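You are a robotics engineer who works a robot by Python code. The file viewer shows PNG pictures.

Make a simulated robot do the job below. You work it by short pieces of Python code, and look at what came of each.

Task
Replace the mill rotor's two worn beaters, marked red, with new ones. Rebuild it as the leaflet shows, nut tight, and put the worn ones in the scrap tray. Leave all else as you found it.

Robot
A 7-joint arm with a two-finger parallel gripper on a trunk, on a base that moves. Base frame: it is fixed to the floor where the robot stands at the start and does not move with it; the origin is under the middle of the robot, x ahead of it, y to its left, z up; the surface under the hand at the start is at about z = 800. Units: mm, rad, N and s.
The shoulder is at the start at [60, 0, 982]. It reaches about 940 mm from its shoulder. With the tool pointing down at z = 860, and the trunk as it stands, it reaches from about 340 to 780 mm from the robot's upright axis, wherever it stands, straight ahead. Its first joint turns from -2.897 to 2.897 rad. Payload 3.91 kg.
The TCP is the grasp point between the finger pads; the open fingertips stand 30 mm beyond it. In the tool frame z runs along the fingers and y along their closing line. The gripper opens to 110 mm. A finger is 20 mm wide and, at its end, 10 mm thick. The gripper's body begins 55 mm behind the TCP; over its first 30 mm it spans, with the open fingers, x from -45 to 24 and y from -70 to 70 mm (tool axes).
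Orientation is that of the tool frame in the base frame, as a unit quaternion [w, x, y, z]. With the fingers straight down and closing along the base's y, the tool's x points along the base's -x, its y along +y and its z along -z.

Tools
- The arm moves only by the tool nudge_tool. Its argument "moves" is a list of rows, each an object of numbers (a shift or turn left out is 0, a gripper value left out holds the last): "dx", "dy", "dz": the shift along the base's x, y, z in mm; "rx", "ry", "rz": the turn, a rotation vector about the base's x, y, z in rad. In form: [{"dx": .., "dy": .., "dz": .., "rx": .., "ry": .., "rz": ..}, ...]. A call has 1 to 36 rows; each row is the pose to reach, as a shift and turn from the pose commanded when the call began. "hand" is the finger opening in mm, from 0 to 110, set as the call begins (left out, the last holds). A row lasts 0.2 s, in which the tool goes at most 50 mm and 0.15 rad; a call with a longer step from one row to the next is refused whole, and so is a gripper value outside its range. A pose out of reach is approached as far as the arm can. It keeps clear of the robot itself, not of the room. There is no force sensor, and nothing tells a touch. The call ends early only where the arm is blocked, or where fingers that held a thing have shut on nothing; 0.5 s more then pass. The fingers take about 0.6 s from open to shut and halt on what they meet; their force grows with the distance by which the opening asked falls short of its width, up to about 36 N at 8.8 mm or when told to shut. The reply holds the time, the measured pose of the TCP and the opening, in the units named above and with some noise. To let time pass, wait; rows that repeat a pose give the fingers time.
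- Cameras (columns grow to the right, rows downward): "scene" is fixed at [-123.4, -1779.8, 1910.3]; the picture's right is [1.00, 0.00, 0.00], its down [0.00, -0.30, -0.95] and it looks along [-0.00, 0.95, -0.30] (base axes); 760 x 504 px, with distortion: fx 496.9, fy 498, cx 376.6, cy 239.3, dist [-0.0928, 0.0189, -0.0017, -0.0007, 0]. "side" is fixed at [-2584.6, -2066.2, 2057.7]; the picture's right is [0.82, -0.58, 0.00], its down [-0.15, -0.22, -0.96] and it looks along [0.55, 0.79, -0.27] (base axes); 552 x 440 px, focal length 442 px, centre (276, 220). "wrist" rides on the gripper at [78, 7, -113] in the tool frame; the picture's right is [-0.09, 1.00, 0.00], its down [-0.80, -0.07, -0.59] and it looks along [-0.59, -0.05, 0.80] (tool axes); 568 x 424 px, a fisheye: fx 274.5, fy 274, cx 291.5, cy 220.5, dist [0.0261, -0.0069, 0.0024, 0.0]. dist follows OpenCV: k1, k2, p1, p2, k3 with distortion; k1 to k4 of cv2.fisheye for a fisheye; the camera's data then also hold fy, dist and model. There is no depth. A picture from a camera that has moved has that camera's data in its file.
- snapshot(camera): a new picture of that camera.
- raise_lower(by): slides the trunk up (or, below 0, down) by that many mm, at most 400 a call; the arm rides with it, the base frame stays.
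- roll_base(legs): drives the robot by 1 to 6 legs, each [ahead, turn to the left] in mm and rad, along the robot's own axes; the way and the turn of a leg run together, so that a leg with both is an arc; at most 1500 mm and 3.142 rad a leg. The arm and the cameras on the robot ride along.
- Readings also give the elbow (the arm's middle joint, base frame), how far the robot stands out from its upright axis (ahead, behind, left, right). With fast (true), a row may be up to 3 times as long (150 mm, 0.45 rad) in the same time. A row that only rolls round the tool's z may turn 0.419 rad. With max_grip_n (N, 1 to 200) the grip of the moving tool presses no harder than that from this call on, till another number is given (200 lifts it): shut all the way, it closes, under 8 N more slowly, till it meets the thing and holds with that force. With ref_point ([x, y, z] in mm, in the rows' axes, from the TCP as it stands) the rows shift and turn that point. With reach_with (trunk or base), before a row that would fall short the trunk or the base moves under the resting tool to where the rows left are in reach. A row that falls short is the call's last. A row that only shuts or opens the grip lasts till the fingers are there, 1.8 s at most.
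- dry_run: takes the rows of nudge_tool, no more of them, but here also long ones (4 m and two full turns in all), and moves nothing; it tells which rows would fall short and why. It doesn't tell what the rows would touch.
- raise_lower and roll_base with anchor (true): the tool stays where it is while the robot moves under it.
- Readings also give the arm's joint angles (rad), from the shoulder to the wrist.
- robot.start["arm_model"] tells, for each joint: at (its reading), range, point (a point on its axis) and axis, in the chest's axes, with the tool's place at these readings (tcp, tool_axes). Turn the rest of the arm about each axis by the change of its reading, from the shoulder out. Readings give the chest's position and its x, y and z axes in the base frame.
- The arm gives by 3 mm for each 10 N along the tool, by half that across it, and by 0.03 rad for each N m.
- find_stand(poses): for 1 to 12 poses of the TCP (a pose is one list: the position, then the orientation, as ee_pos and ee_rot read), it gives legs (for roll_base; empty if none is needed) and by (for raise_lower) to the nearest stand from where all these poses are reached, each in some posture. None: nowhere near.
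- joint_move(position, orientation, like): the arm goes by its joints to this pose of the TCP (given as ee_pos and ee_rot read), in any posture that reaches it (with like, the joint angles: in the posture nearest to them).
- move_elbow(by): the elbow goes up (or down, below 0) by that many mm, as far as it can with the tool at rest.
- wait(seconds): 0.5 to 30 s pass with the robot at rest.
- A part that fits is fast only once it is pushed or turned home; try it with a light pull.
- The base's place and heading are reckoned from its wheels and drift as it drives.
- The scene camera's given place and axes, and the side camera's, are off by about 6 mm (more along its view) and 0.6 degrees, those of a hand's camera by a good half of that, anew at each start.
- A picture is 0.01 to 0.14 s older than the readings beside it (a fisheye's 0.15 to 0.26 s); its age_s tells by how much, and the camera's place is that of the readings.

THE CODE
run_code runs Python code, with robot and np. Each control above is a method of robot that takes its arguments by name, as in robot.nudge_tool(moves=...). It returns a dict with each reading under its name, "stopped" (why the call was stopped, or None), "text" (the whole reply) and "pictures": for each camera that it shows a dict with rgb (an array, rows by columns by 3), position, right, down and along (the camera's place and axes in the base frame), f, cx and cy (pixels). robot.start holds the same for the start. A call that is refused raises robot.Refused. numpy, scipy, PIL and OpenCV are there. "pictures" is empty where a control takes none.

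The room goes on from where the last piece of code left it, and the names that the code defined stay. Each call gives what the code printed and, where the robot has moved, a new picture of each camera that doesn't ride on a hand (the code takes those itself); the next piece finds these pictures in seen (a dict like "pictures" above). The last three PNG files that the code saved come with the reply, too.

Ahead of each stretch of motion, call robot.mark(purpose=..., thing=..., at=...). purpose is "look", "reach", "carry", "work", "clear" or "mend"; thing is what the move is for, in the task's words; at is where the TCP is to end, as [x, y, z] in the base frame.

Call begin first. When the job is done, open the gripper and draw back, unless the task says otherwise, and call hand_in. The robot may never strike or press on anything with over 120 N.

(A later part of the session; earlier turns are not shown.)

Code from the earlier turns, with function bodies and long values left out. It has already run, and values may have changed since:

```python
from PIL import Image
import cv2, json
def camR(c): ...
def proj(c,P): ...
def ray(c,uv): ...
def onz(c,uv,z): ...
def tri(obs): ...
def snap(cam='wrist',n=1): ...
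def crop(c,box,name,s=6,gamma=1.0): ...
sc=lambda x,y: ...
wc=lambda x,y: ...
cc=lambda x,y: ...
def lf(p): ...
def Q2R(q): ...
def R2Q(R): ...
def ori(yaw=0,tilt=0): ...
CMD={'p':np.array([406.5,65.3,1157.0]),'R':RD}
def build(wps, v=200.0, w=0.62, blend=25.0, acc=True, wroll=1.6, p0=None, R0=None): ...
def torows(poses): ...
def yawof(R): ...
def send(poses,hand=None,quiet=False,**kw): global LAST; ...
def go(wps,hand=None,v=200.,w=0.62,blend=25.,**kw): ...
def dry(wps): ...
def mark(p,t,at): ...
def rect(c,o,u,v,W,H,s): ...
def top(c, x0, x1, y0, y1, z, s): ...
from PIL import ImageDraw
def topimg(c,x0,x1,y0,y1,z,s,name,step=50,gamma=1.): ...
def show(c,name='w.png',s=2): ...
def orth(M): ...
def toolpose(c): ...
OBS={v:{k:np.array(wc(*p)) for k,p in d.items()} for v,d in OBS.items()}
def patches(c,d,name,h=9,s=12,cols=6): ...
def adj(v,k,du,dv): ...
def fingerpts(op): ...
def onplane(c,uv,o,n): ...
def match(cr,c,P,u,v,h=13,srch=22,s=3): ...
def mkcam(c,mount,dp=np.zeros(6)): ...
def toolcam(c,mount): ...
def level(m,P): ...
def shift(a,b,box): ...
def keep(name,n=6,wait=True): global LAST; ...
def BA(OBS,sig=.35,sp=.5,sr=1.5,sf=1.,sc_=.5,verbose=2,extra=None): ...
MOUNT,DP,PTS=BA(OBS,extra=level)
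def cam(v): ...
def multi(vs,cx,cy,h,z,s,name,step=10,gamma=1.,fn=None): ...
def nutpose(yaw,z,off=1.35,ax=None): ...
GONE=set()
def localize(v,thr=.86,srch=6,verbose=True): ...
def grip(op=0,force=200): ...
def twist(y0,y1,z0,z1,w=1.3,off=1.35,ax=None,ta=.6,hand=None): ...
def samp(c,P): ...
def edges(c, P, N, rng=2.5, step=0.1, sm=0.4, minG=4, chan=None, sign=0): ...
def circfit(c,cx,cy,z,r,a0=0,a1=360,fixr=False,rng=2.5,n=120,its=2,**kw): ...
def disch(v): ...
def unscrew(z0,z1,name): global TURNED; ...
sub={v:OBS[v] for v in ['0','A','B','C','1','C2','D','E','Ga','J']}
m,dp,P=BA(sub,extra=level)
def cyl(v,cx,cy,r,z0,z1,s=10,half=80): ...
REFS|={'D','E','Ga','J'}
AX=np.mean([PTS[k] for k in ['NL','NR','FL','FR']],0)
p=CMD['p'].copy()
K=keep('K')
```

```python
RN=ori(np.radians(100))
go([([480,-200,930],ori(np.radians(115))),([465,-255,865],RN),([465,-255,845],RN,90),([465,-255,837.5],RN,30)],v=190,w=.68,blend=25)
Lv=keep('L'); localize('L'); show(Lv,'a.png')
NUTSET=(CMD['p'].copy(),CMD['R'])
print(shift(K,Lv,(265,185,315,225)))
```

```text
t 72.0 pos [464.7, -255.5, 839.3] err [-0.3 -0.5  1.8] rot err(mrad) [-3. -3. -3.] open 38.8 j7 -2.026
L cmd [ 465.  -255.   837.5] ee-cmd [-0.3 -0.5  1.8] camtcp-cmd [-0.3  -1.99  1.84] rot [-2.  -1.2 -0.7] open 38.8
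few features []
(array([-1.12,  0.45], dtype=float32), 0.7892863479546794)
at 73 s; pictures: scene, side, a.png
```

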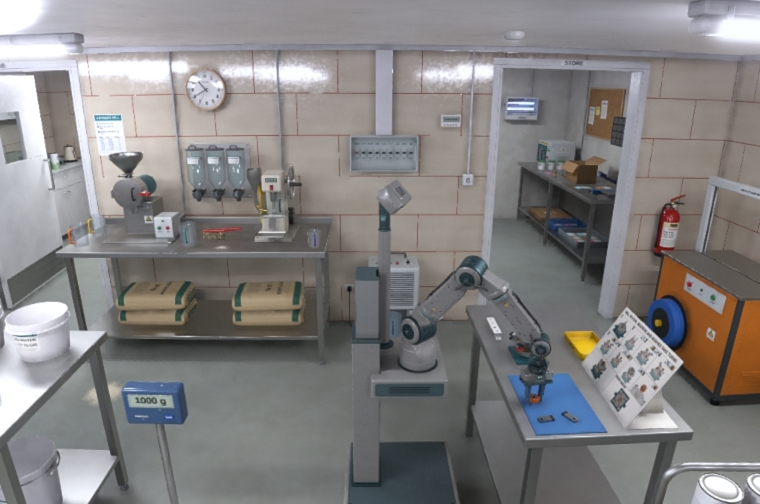

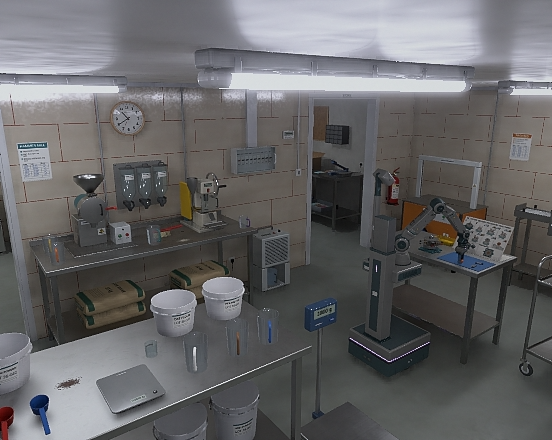

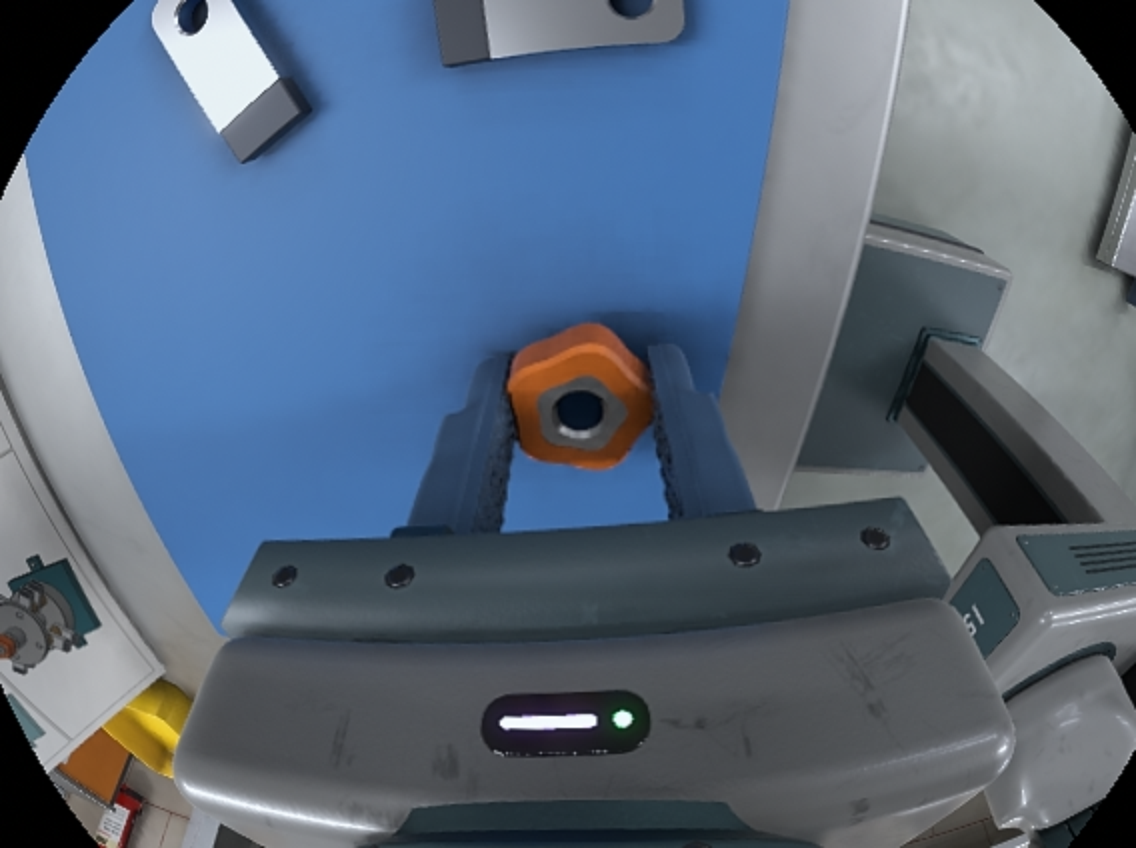

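```python
mark('clear','nut',[465,-255,905])
grip(56)
go([([465,-255,875],RN,110),([475,-225,930],ori(np.radians(85)))],v=190,w=.68)
M=keep('M'); localize('M'); show(M,'a.png')
AXY=AX[:2].copy()
mark('reach','top disc',[*AXY,937])
go([([510,-70,1000],ori(np.radians(40))),([*AXY,995],ori(0)),([*AXY,960],ori(0),110),([*AXY,937],ori(0),70)],v=190,w=.68)
N=keep('N'); localize('N'); show(N,'b.png')
multi(['K','N'],545,78,30,[923.5,923.5],10,'c.png')
```

```text
t 73.1 pos [466.0, -255.5, 836.7] err [ 1.  -0.5 -0.8] rot err(mrad) [-1. -2. -3.] open 56.0 j7 -2.026
t 74.8 pos [476.1, -224.6, 930.4] err [1.1 0.4 0.4] rot err(mrad) [ 4.  1. -3.] open 56.0 j7 -1.806
M cmd [ 475. -225.  930.] ee-cmd [ 1.2  0.2 -0.1] camtcp-cmd [ 2.83 -0.57  0.21] rot [ 3.9 -0.3 -0.1] open 56.0
few features ['LFROM']
t 78.8 pos [544.4, 78.0, 936.6] err [ 0.39  0.84 -0.4 ] rot err(mrad) [-4.  2.  4.] open 56.0 j7 0.304
N cmd [544.01  77.16 937.  ] ee-cmd [ 0.39  0.84 -0.5 ] camtcp-cmd [ 0.42 -0.09  1.05] rot [-3.8  3.5  3.8] open 56.0
 loc N dp [-0.48  0.79  0.13 -0.65  0.48  1.66] vis-cmd [-0.02  1.16  0.44] rot [-4.5  3.2  5.6] {'b2': 0.3, 'm1': 0.3, 'm2': 0.2, 'r1': 0.2, 'r2': 0.1, 'r3': 0.2, 'rs': 0.0}
at 79 s; pictures: scene, side, a.png, b.png, c.png
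```

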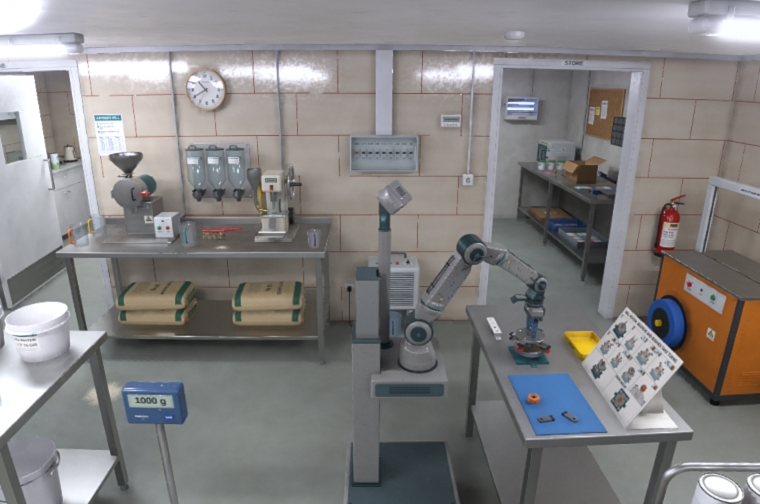

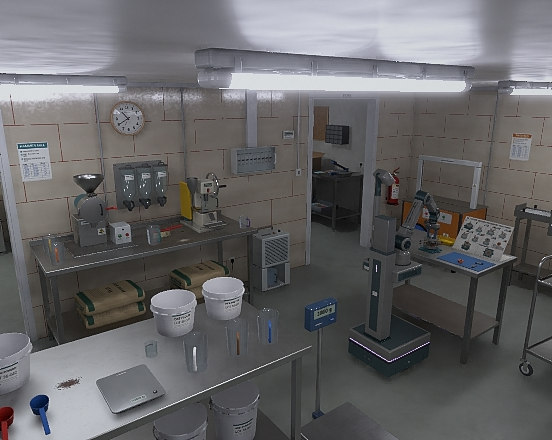

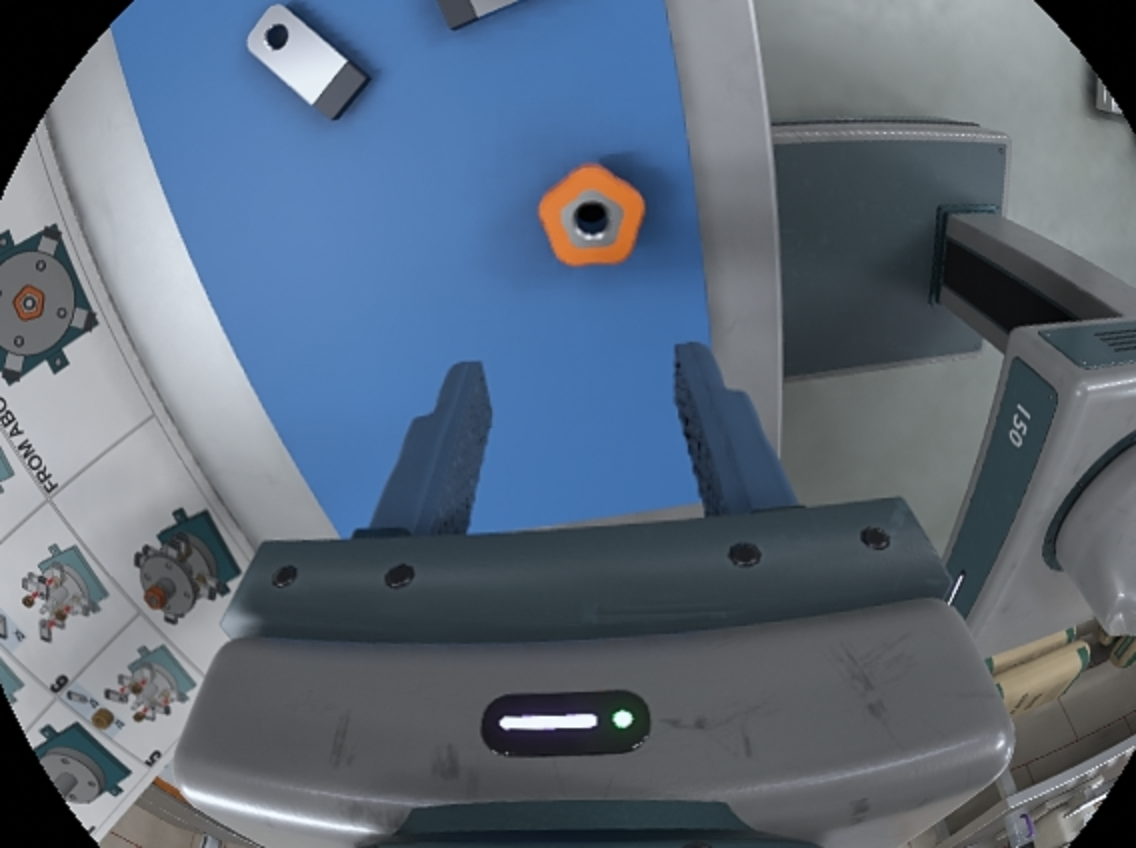

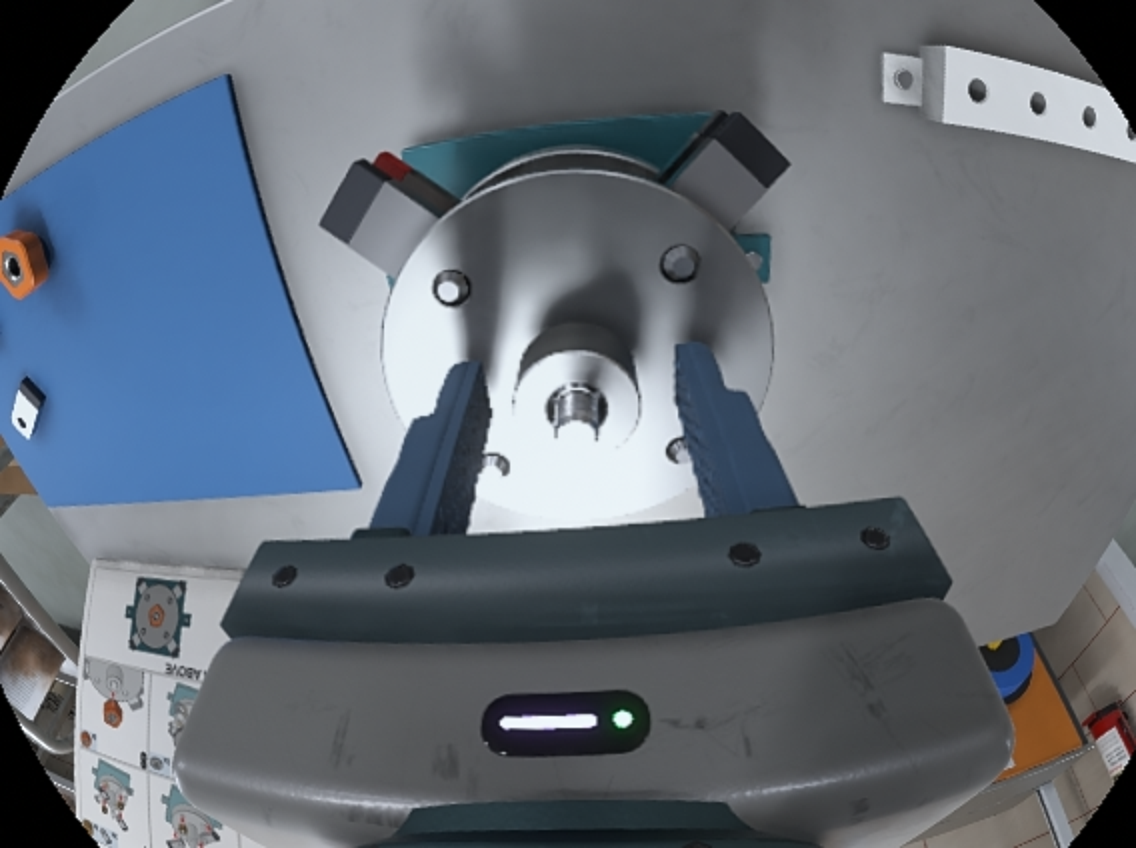

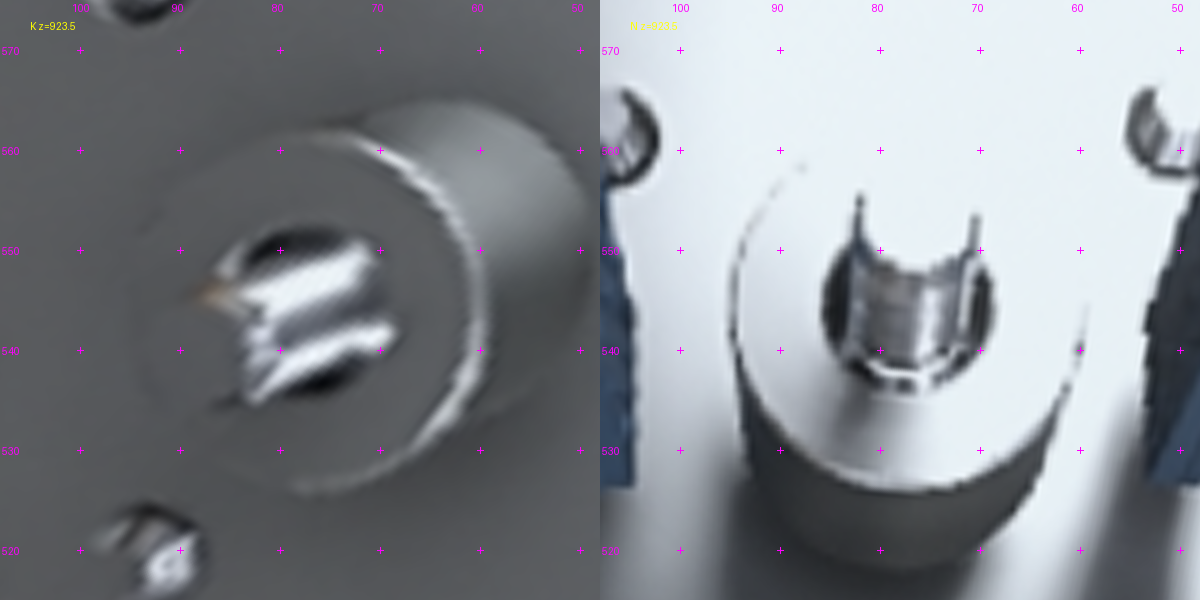

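```python
send([(CMD['p']+[0,-.9,0],CMD['R'])],hand=0,max_grip_n=200)
N1=keep('N1'); localize('N1')
DISCP=CMD['p'].copy()
mark('carry','top disc',[590,-228,845])
go([(DISCP+[0,0,18],None)],v=25)
N2=keep('N2'); localize('N2')
Image.fromarray(np.hstack([c['rgb'][40:270,150:420] for c in (N1,N2)])).resize((1620,690),Image.BICUBIC).save('a.png')
crop(snap('scene',6),(495,300,565,375),'b.png',10)
```

```text
t 80.3 pos [544.9, 77.7, 936.4] err [ 0.89  1.44 -0.6 ] rot err(mrad) [-2.  2.  4.] open 35.9 j7 0.298
N1 cmd [544.01  76.26 937.  ] ee-cmd [ 0.89  1.44 -0.6 ] camtcp-cmd [ 0.86  0.52 -0.34] rot [-0.4  3.1  3. ] open 35.9
 loc N1 dp [-0.96  0.38  0.82 -1.26  0.84  1.93] vis-cmd [-0.05  1.34  0.37] rot [-2.5  3.4  5.4] {'b2': 0.3, 'm1': 0.3, 'm2': 0.2, 'r1': 0.1, 'r2': 0.1, 'r3': 0.2, 'rs': 0.1}
t 82.5 pos [545.6, 76.8, 953.3] err [ 1.59  0.54 -1.7 ] rot err(mrad) [-2.  4.  2.] open 35.9 j7 0.286
N2 cmd [544.01  76.26 955.  ] ee-cmd [ 1.69  0.54 -1.7 ] camtcp-cmd [ 0.49  0.87 -0.6 ] rot [1.4 3.8 3.5] open 35.9
 loc N2 dp [-1.13  0.07  0.58 -0.76  1.28  2.4 ] vis-cmd [-0.04  0.65 -0.57] rot [-1.1  5.2  5.1] {'b2': 0.4, 'm1': 0.3, 'm2': 0.3, 'r1': 0.2, 'r2': 0.0, 'r3': 0.2, 'rs': 0.1}
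at 83 s; pictures: scene, side, a.png, b.png
```

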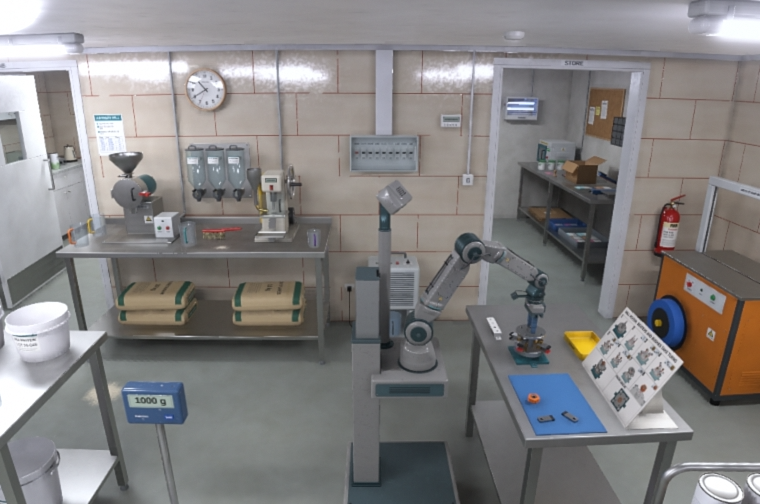

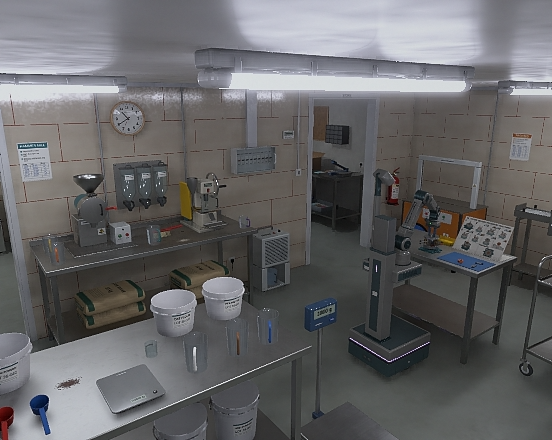

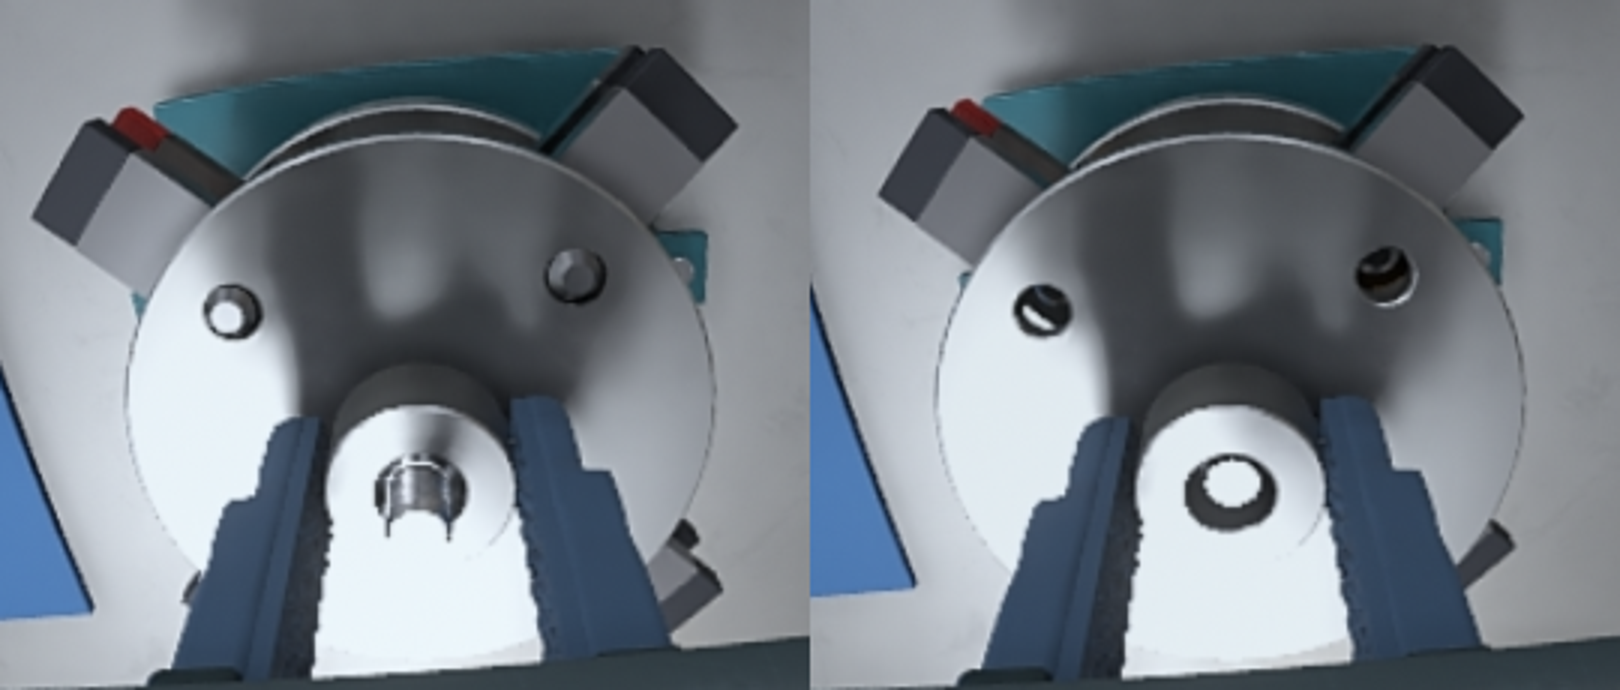

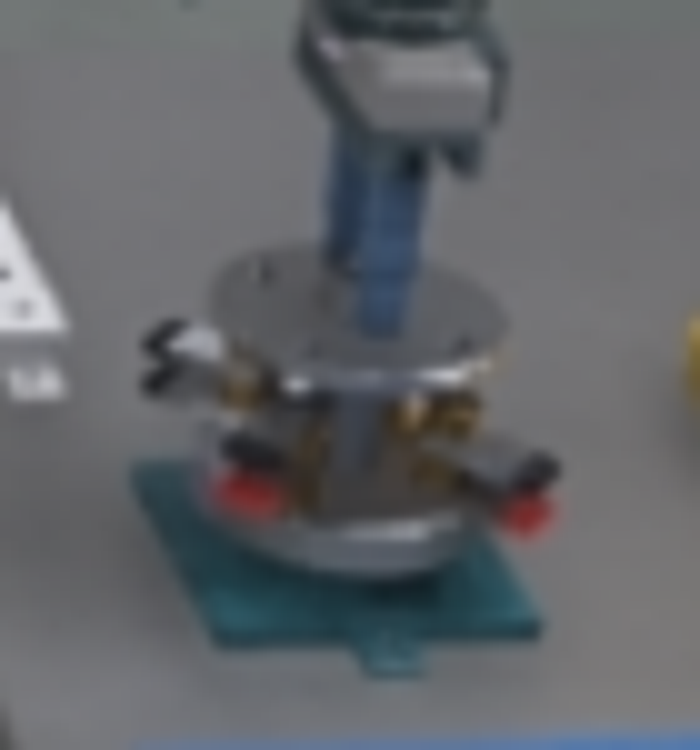

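```python
GONE|={'NL','NR','FL','FR'}; REFS|={'N','K'}
go([(DISCP+[0,0,44],None,55),(DISCP+[0,0,62],None,100),([560,-50,992],None)],v=160,blend=12)
O=keep('O'); localize('O'); show(O,'a.png')
crop(O,(370,70,500,230),'b.png',7)
Image.fromarray(np.hstack([cyl(v,*AXY,62,830,915,half=60) for v in ['0','K','O']])).save('c.png')
```

```text
t 85.3 pos [560.6, -50.4, 991.5] err [ 0.6 -0.4 -0.5] rot err(mrad) [-4.  4.  2.] open 35.9 j7 -0.005
O cmd [560. -50. 992.] ee-cmd [ 0.5 -0.2 -0.5] camtcp-cmd [-0.21  0.82 -1.06] rot [-1.2  4.7  3.4] open 35.9
 loc O dp [-0.06  0.27  0.45 -0.27  0.11  1.95] vis-cmd [ 0.11  0.47 -0.31] rot [-2.9  4.4  4.6] {'b1': 0.3, 'b2': 0.5, 'r1': 0.4, 'rs': 0.2}
at 86 s; pictures: scene, side, a.png, b.png, c.png
```

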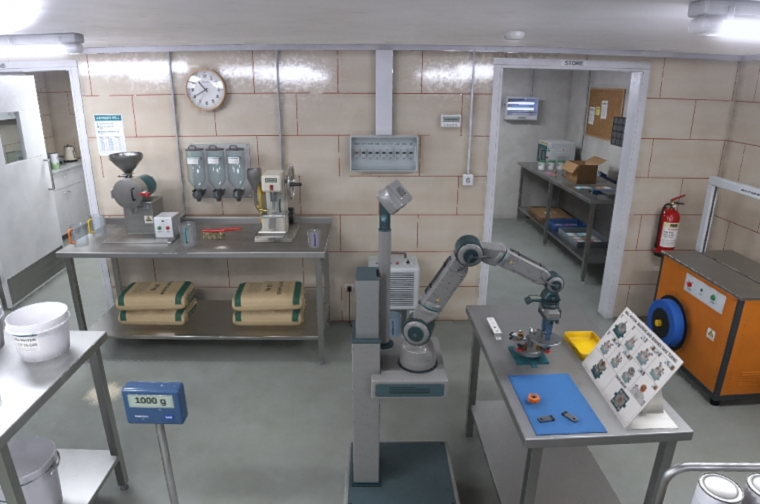

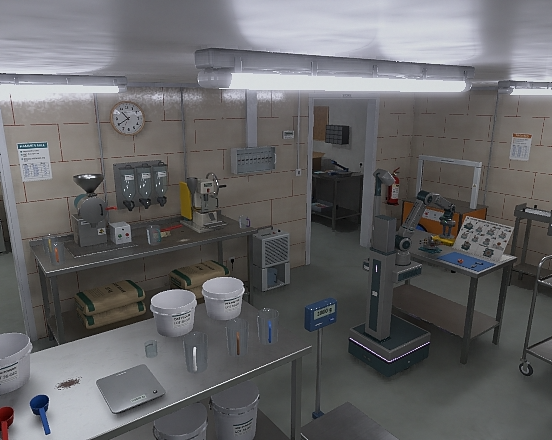

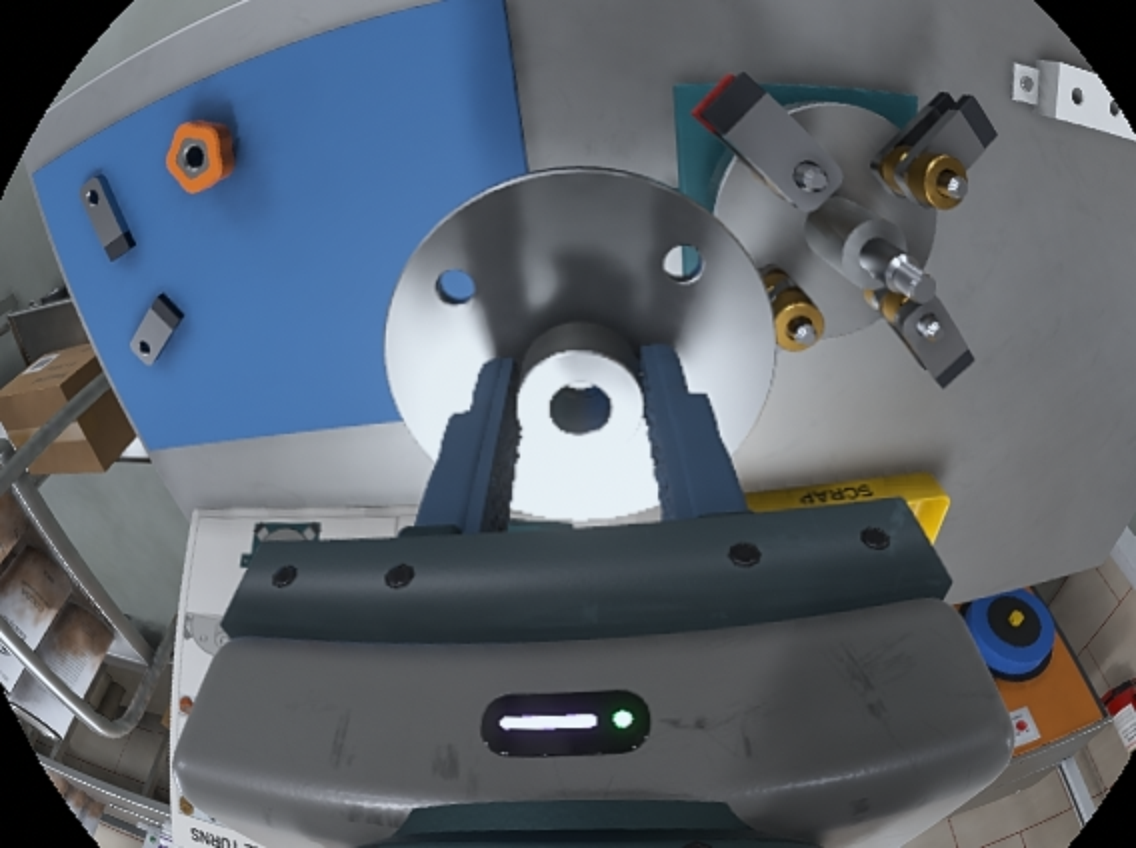

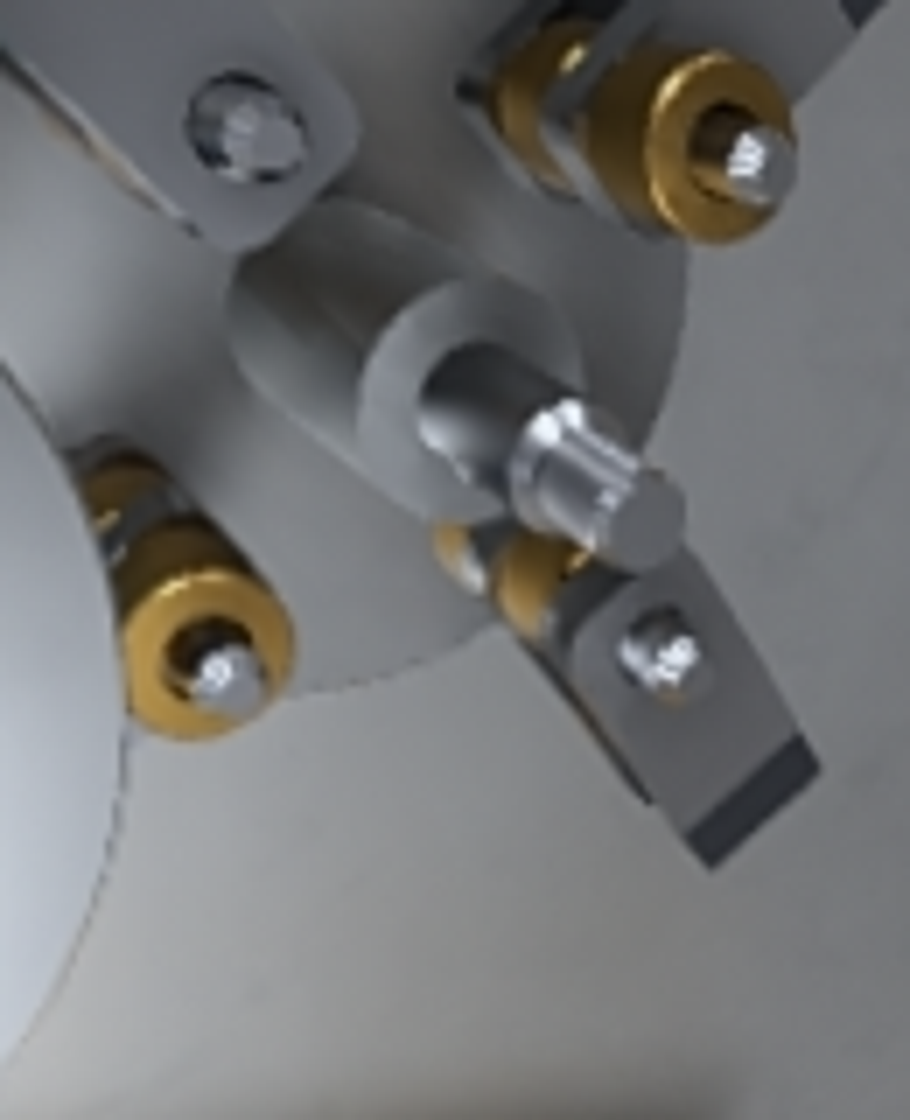

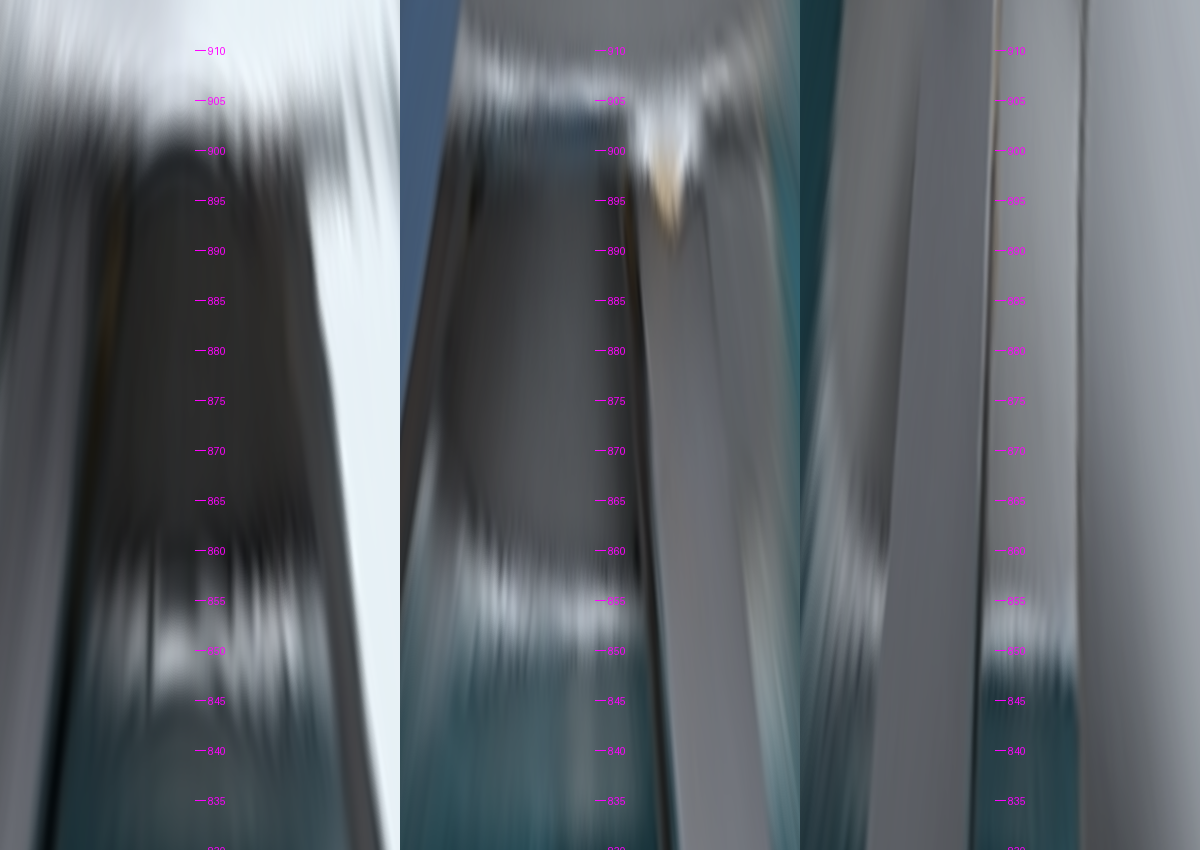

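```python
DSET=np.array([592,-222,842.5])
go([([585,-190,915],None),(DSET+[0,0,28],None),(DSET+[0,0,8],None,90),(DSET,None,30)],v=180)
P_=keep('P'); localize('P'); show(P_,'a.png')
```

```text
t 87.9 pos [592.4, -220.3, 847.0] err [0.4 1.7 4.5] rot err(mrad) [-4.  4.  2.] open 35.9 j7 -0.269
P cmd [ 592.  -222.   842.5] ee-cmd [0.4 1.7 4.5] camtcp-cmd [-0.69  0.65  4.68] rot [-0.   2.8  3.3] open 35.9
few features ['b2']
at 88 s; pictures: scene, side, a.png
```

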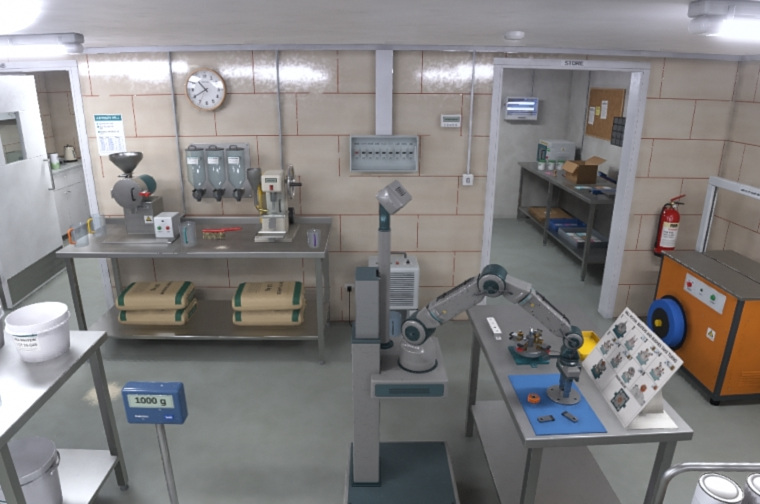

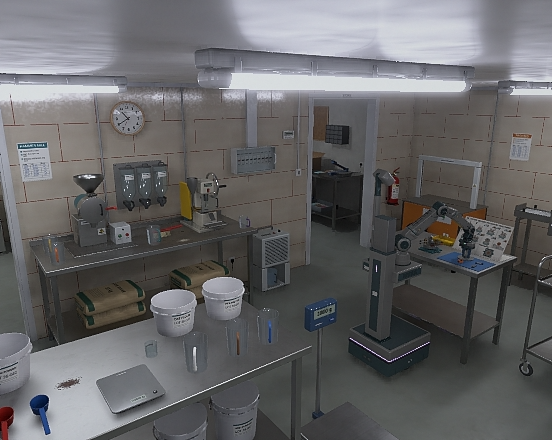

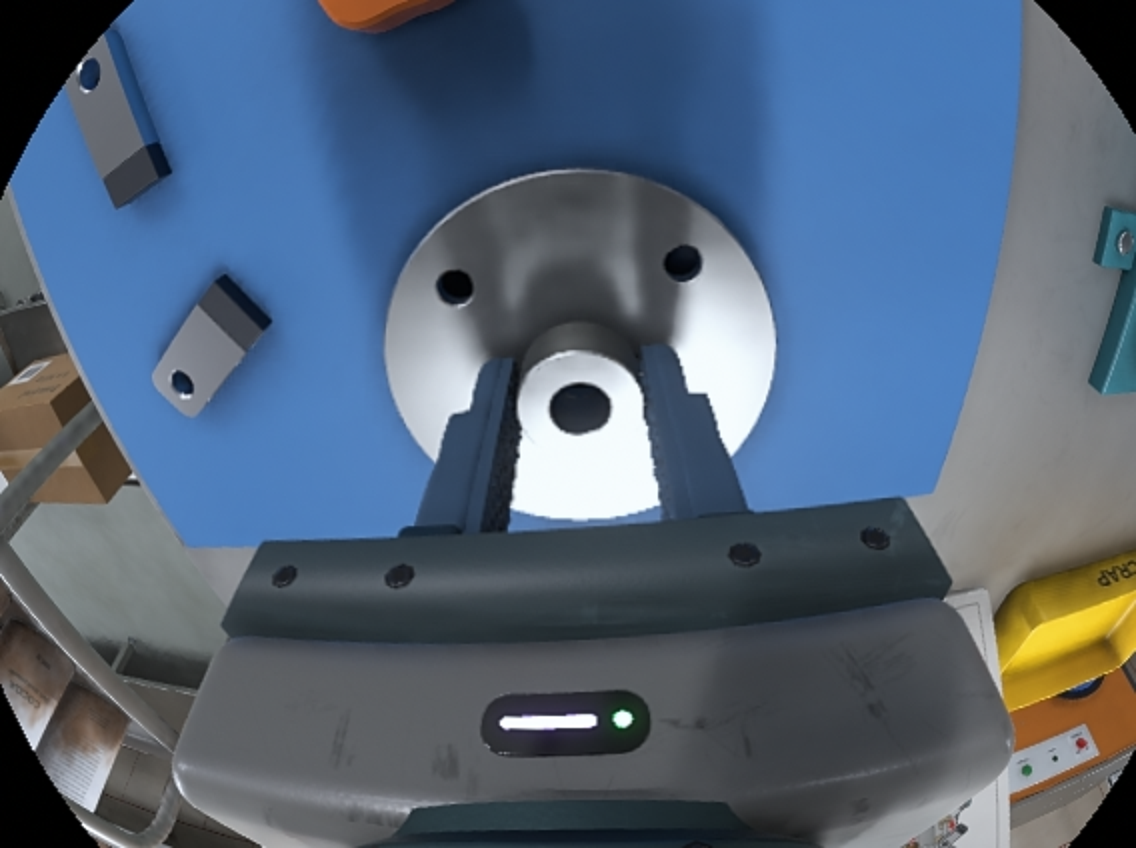

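```python
mark('clear','top disc',[592,-222,885])
DSET=np.array([592,-222,847.])
send([(DSET,CMD['R'])]*2,hand=48)
YFR=np.radians(-45+.9); YNR=np.radians(-135+.9)
PFR=PTS['FR'][:2].copy(); PNR=PTS['NR'][:2].copy()
mark('reach','top bush of the far right pin',[*PFR,916])
go([(DSET+[0,0,40],None,110),([585,-90,965],ori(-.5)),([*PFR,972],ori(YFR))],v=190,w=.68)
Q=keep('Q'); localize('Q'); show(Q,'a.png')
multi(['O','Q'],544,77,100,896,4,'b.png')
```

```text
t 89.1 pos [592.1, -221.8, 846.1] err [ 0.1  0.2 -0.9] rot err(mrad) [-4.  2.  2.] open 47.6 j7 -0.269
t 91.9 pos [578.4, 43.7, 969.4] err [ 1.22 -1.39 -2.6 ] rot err(mrad) [-4. -0.  3.] open 47.6 j7 0.899
Q cmd [577.18  45.09 972.  ] ee-cmd [ 1.32 -1.49 -2.6 ] camtcp-cmd [ 1.42 -0.49 -1.84] rot [-0.8 -2.1  2.8] open 47.6
 loc Q dp [-0.28  0.35  0.44 -0.1  -0.34  1.59] vis-cmd [ 1.01 -0.67 -1.8 ] rot [-1.4 -1.   4.3] {'bs': 0.3, 'm1': 0.1, 'm2': 0.4}
at 92 s; pictures: scene, side, a.png, b.png
```

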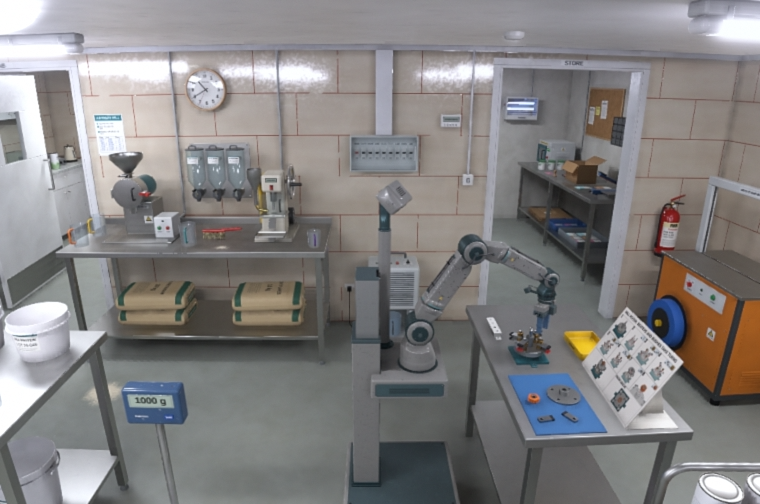

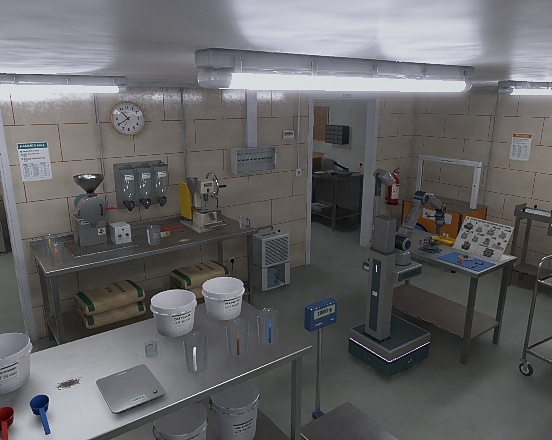

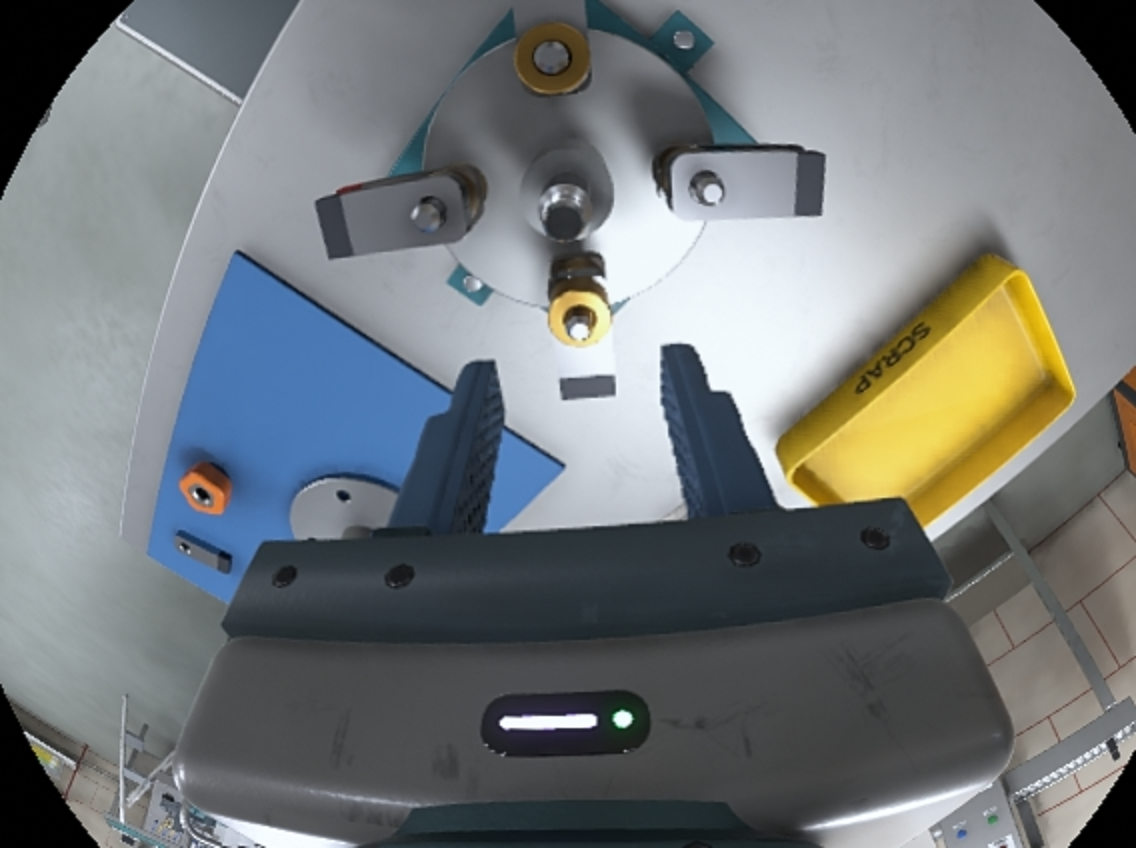

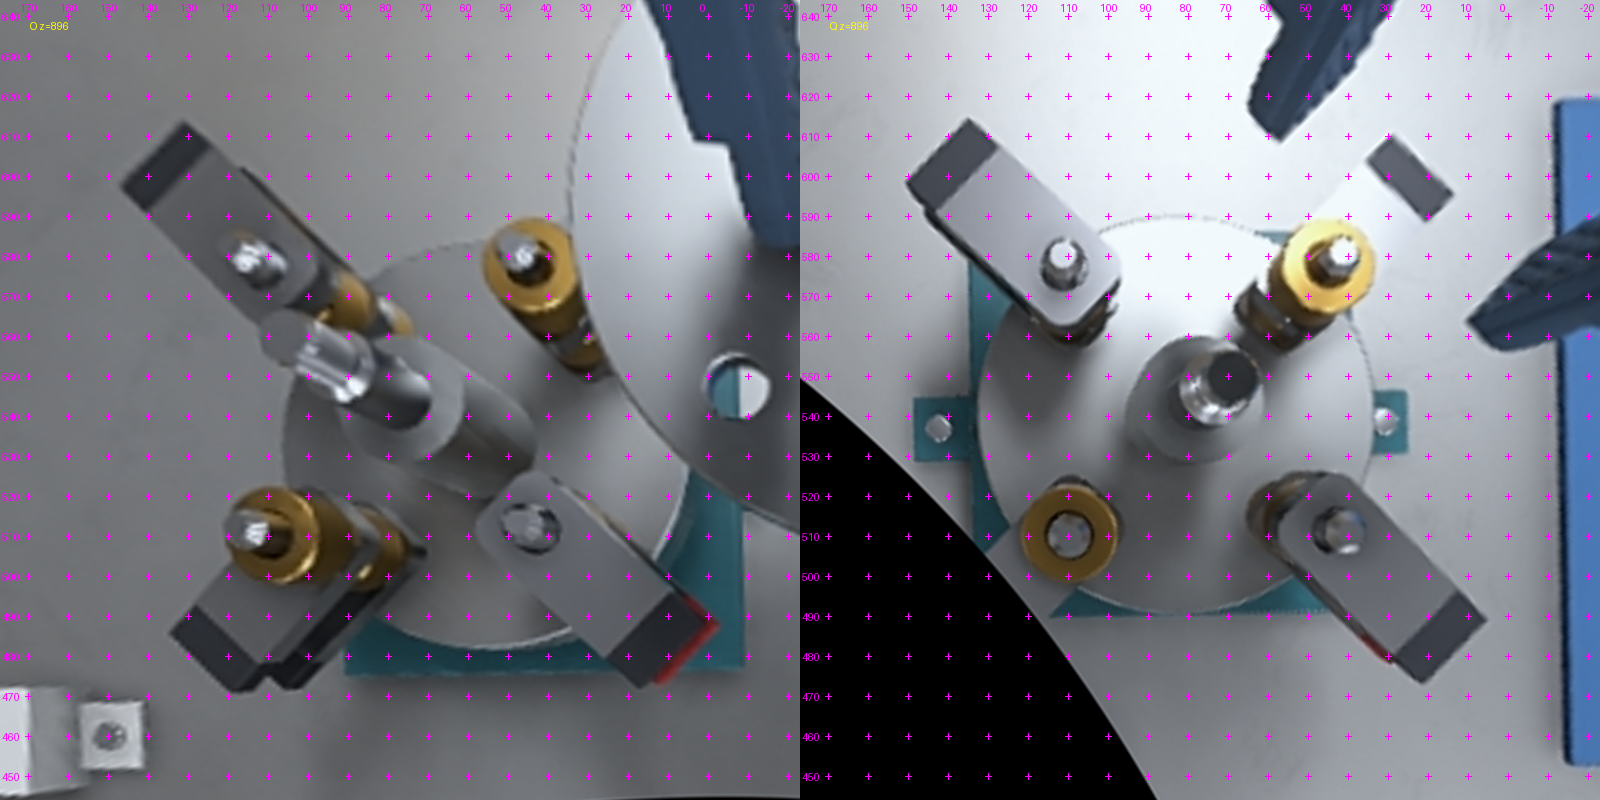

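```python
EX,EY=np.array([1.,0,0]),np.array([0,1.,0])
def visible(c,P):
    uv=proj(c,P); return 8<uv[0]<560 and 8<uv[1]<258 and np.hypot(uv[0]-291.5,uv[1]-220.5)<305
def addfeat(name,v,P,z,views,h=7,srch=6,thr=.88):
    cr=cam(v); uv=proj(cr,P); P=onz(cr,uv,z)
    for it in range(2):
        ob={v:uv}
        for v2 in views:
            if v2==v or not visible(cam(v2),P): continue
            u2,s_=match(cr,cam(v2),onz(cr,uv,P[2]),EX,EY,h=h,srch=srch if it==0 else 3)
            if s_>thr: ob[v2]=u2
        if len(ob)<2: print(name,'no match'); return
        while True:
            P,e=tri([(cam(k),u) for k,u in ob.items()]); e=np.linalg.norm(e,axis=1); e[0]=0
            if e.max()<1.2 or len(ob)<3: break
            ob.pop(list(ob)[e.argmax()])
    for k,u in ob.items(): OBS.setdefault(k,{})[name]=u
    PTS[name]=P; print(name,P,dict(zip(ob,e.round(1).tolist())))
VS=['0','B','C2','D','E','Ga','J','K','N','O','Q']
addfeat('fa','Q',[614,135,896],894,VS); addfeat('fb','Q',[598,150.3,896],894,VS)
addfeat('na','O',[486,134.5,896],880,VS); addfeat('nb','O',[492.5,128,896],880,VS)
addfeat('ra','Q',[489,5.7,896],894,VS); addfeat('rb','Q',[473.5,21.7,896],894,VS)
addfeat('ga','Q',[610,29,896],880,VS); addfeat('gb','Q',[595.3,13.7,896],880,VS)
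addfeat('bs2','Q',[538.7,30.7,896],805,VS,h=12)
addfeat('nbush','Q',[510,109.7,896],894,['O'],h=13,thr=.6)
addfeat('pc1','O',[477.3,-9,896],812,VS)
addfeat('pc2','K',onz(cam('K'),wc(445,125),812),812,VS)
addfeat('pc3','E',onz(cam('E'),wc(394,198),812),812,VS)
for v in 'OQ':
    for z in (892,894,896):
        print(v,z,'NLbush',circfit(cam(v),510.9,109.4,z,12,chan=[1,0,-1],sign=-1),'FRbush',circfit(cam(v),577.2,45.1,z,12,chan=[1,0,-1],sign=-1))
    for z in (848,850,852): print(v,z,'lower disc',circfit(cam(v),544,77.2,z,62))
Image.fromarray(np.hstack([cyl('O',*PTS['NL'][:2],12,835,905),cyl('O',*PFR,12,835,905),cyl('Q',*PFR,12,835,905),cyl('O',*PTS['FL'][:2],12,835,905)])).save('a.png')
```

```text
fa [617.17 135.78 889.81] {'Q': 0.0, '0': 0.3, 'C2': 0.7, 'D': 0.9, 'E': 0.8, 'K': 0.6, 'O': 0.2}
fb [600.06 151.41 891.14] {'Q': 0.0, '0': 0.6, 'C2': 0.6, 'D': 0.5, 'E': 0.2, 'Ga': 0.2, 'J': 0.1, 'K': 0.8, 'O': 0.9}
na [486.44 150.77 876.65] {'O': 0.0, '0': 0.0, 'C2': 0.3, 'D': 0.6, 'Ga': 0.3, 'J': 0.3, 'N': 1.0}
nb [493.69 142.4  878.32] {'O': 0.0, 'B': 0.7, 'N': 1.0}
ra [487.82   2.2  890.91] {'Q': 0.0, '0': 0.0, 'B': 0.6, 'C2': 0.7, 'E': 1.1, 'N': 1.2}
rb [471.73  18.61 891.36] {'Q': 0.0, 'B': 0.1, 'C2': 0.1, 'D': 0.4, 'E': 0.4, 'Ga': 0.4, 'O': 0.8}
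ga [618.96  21.75 876.75] {'Q': 0.0, '0': 0.1, 'B': 0.4, 'C2': 0.4, 'D': 0.9, 'K': 0.6}
gb [601.86   3.95 876.61] {'Q': 0.0, '0': 0.5, 'B': 0.4, 'C2': 0.2, 'D': 0.5, 'E': 0.7, 'Ga': 0.2, 'J': 0.2}
bs2 no match
nbush no match
pc1 no match
pc2 no match
pc3 no match
O 892 NLbush [510.84 111.44  12.08   0.25  59.  ] FRbush [579.35  45.64  11.84   0.14  77.  ]
O 894 NLbush [510.54 110.    11.98   0.25  60.  ] FRbush [578.41  44.85  11.73   0.16  74.  ]
O 896 NLbush [510.25 108.61  11.85   0.28  59.  ] FRbush [577.49  44.02  11.62   0.16  75.  ]
O 848 lower disc [544.86  77.74  62.65   0.24  44.  ]
O 850 lower disc [544.38  76.78  62.17   0.24  43.  ]
O 852 lower disc [543.86  75.86  61.66   0.23  44.  ]
Q 892 NLbush [510.13 109.58  12.24   0.09 120.  ] FRbush [578.77  44.    12.01   0.12  83.  ]
Q 894 NLbush [510.29 109.55  12.11   0.09 120.  ] FRbush [578.2   44.57  11.84   0.11  86.  ]
Q 896 NLbush [510.43 109.52  11.99   0.08 120.  ] FRbush [577.64  45.21  11.71   0.11  90.  ]
Q 848 lower disc [543.74  77.22  62.03   0.19  58.  ]
Q 850 lower disc [543.59  77.47  61.51   0.21  56.  ]
Q 852 lower disc [543.41  77.72  60.99   0.2   55.  ]
at 92 s; pictures: a.png
```

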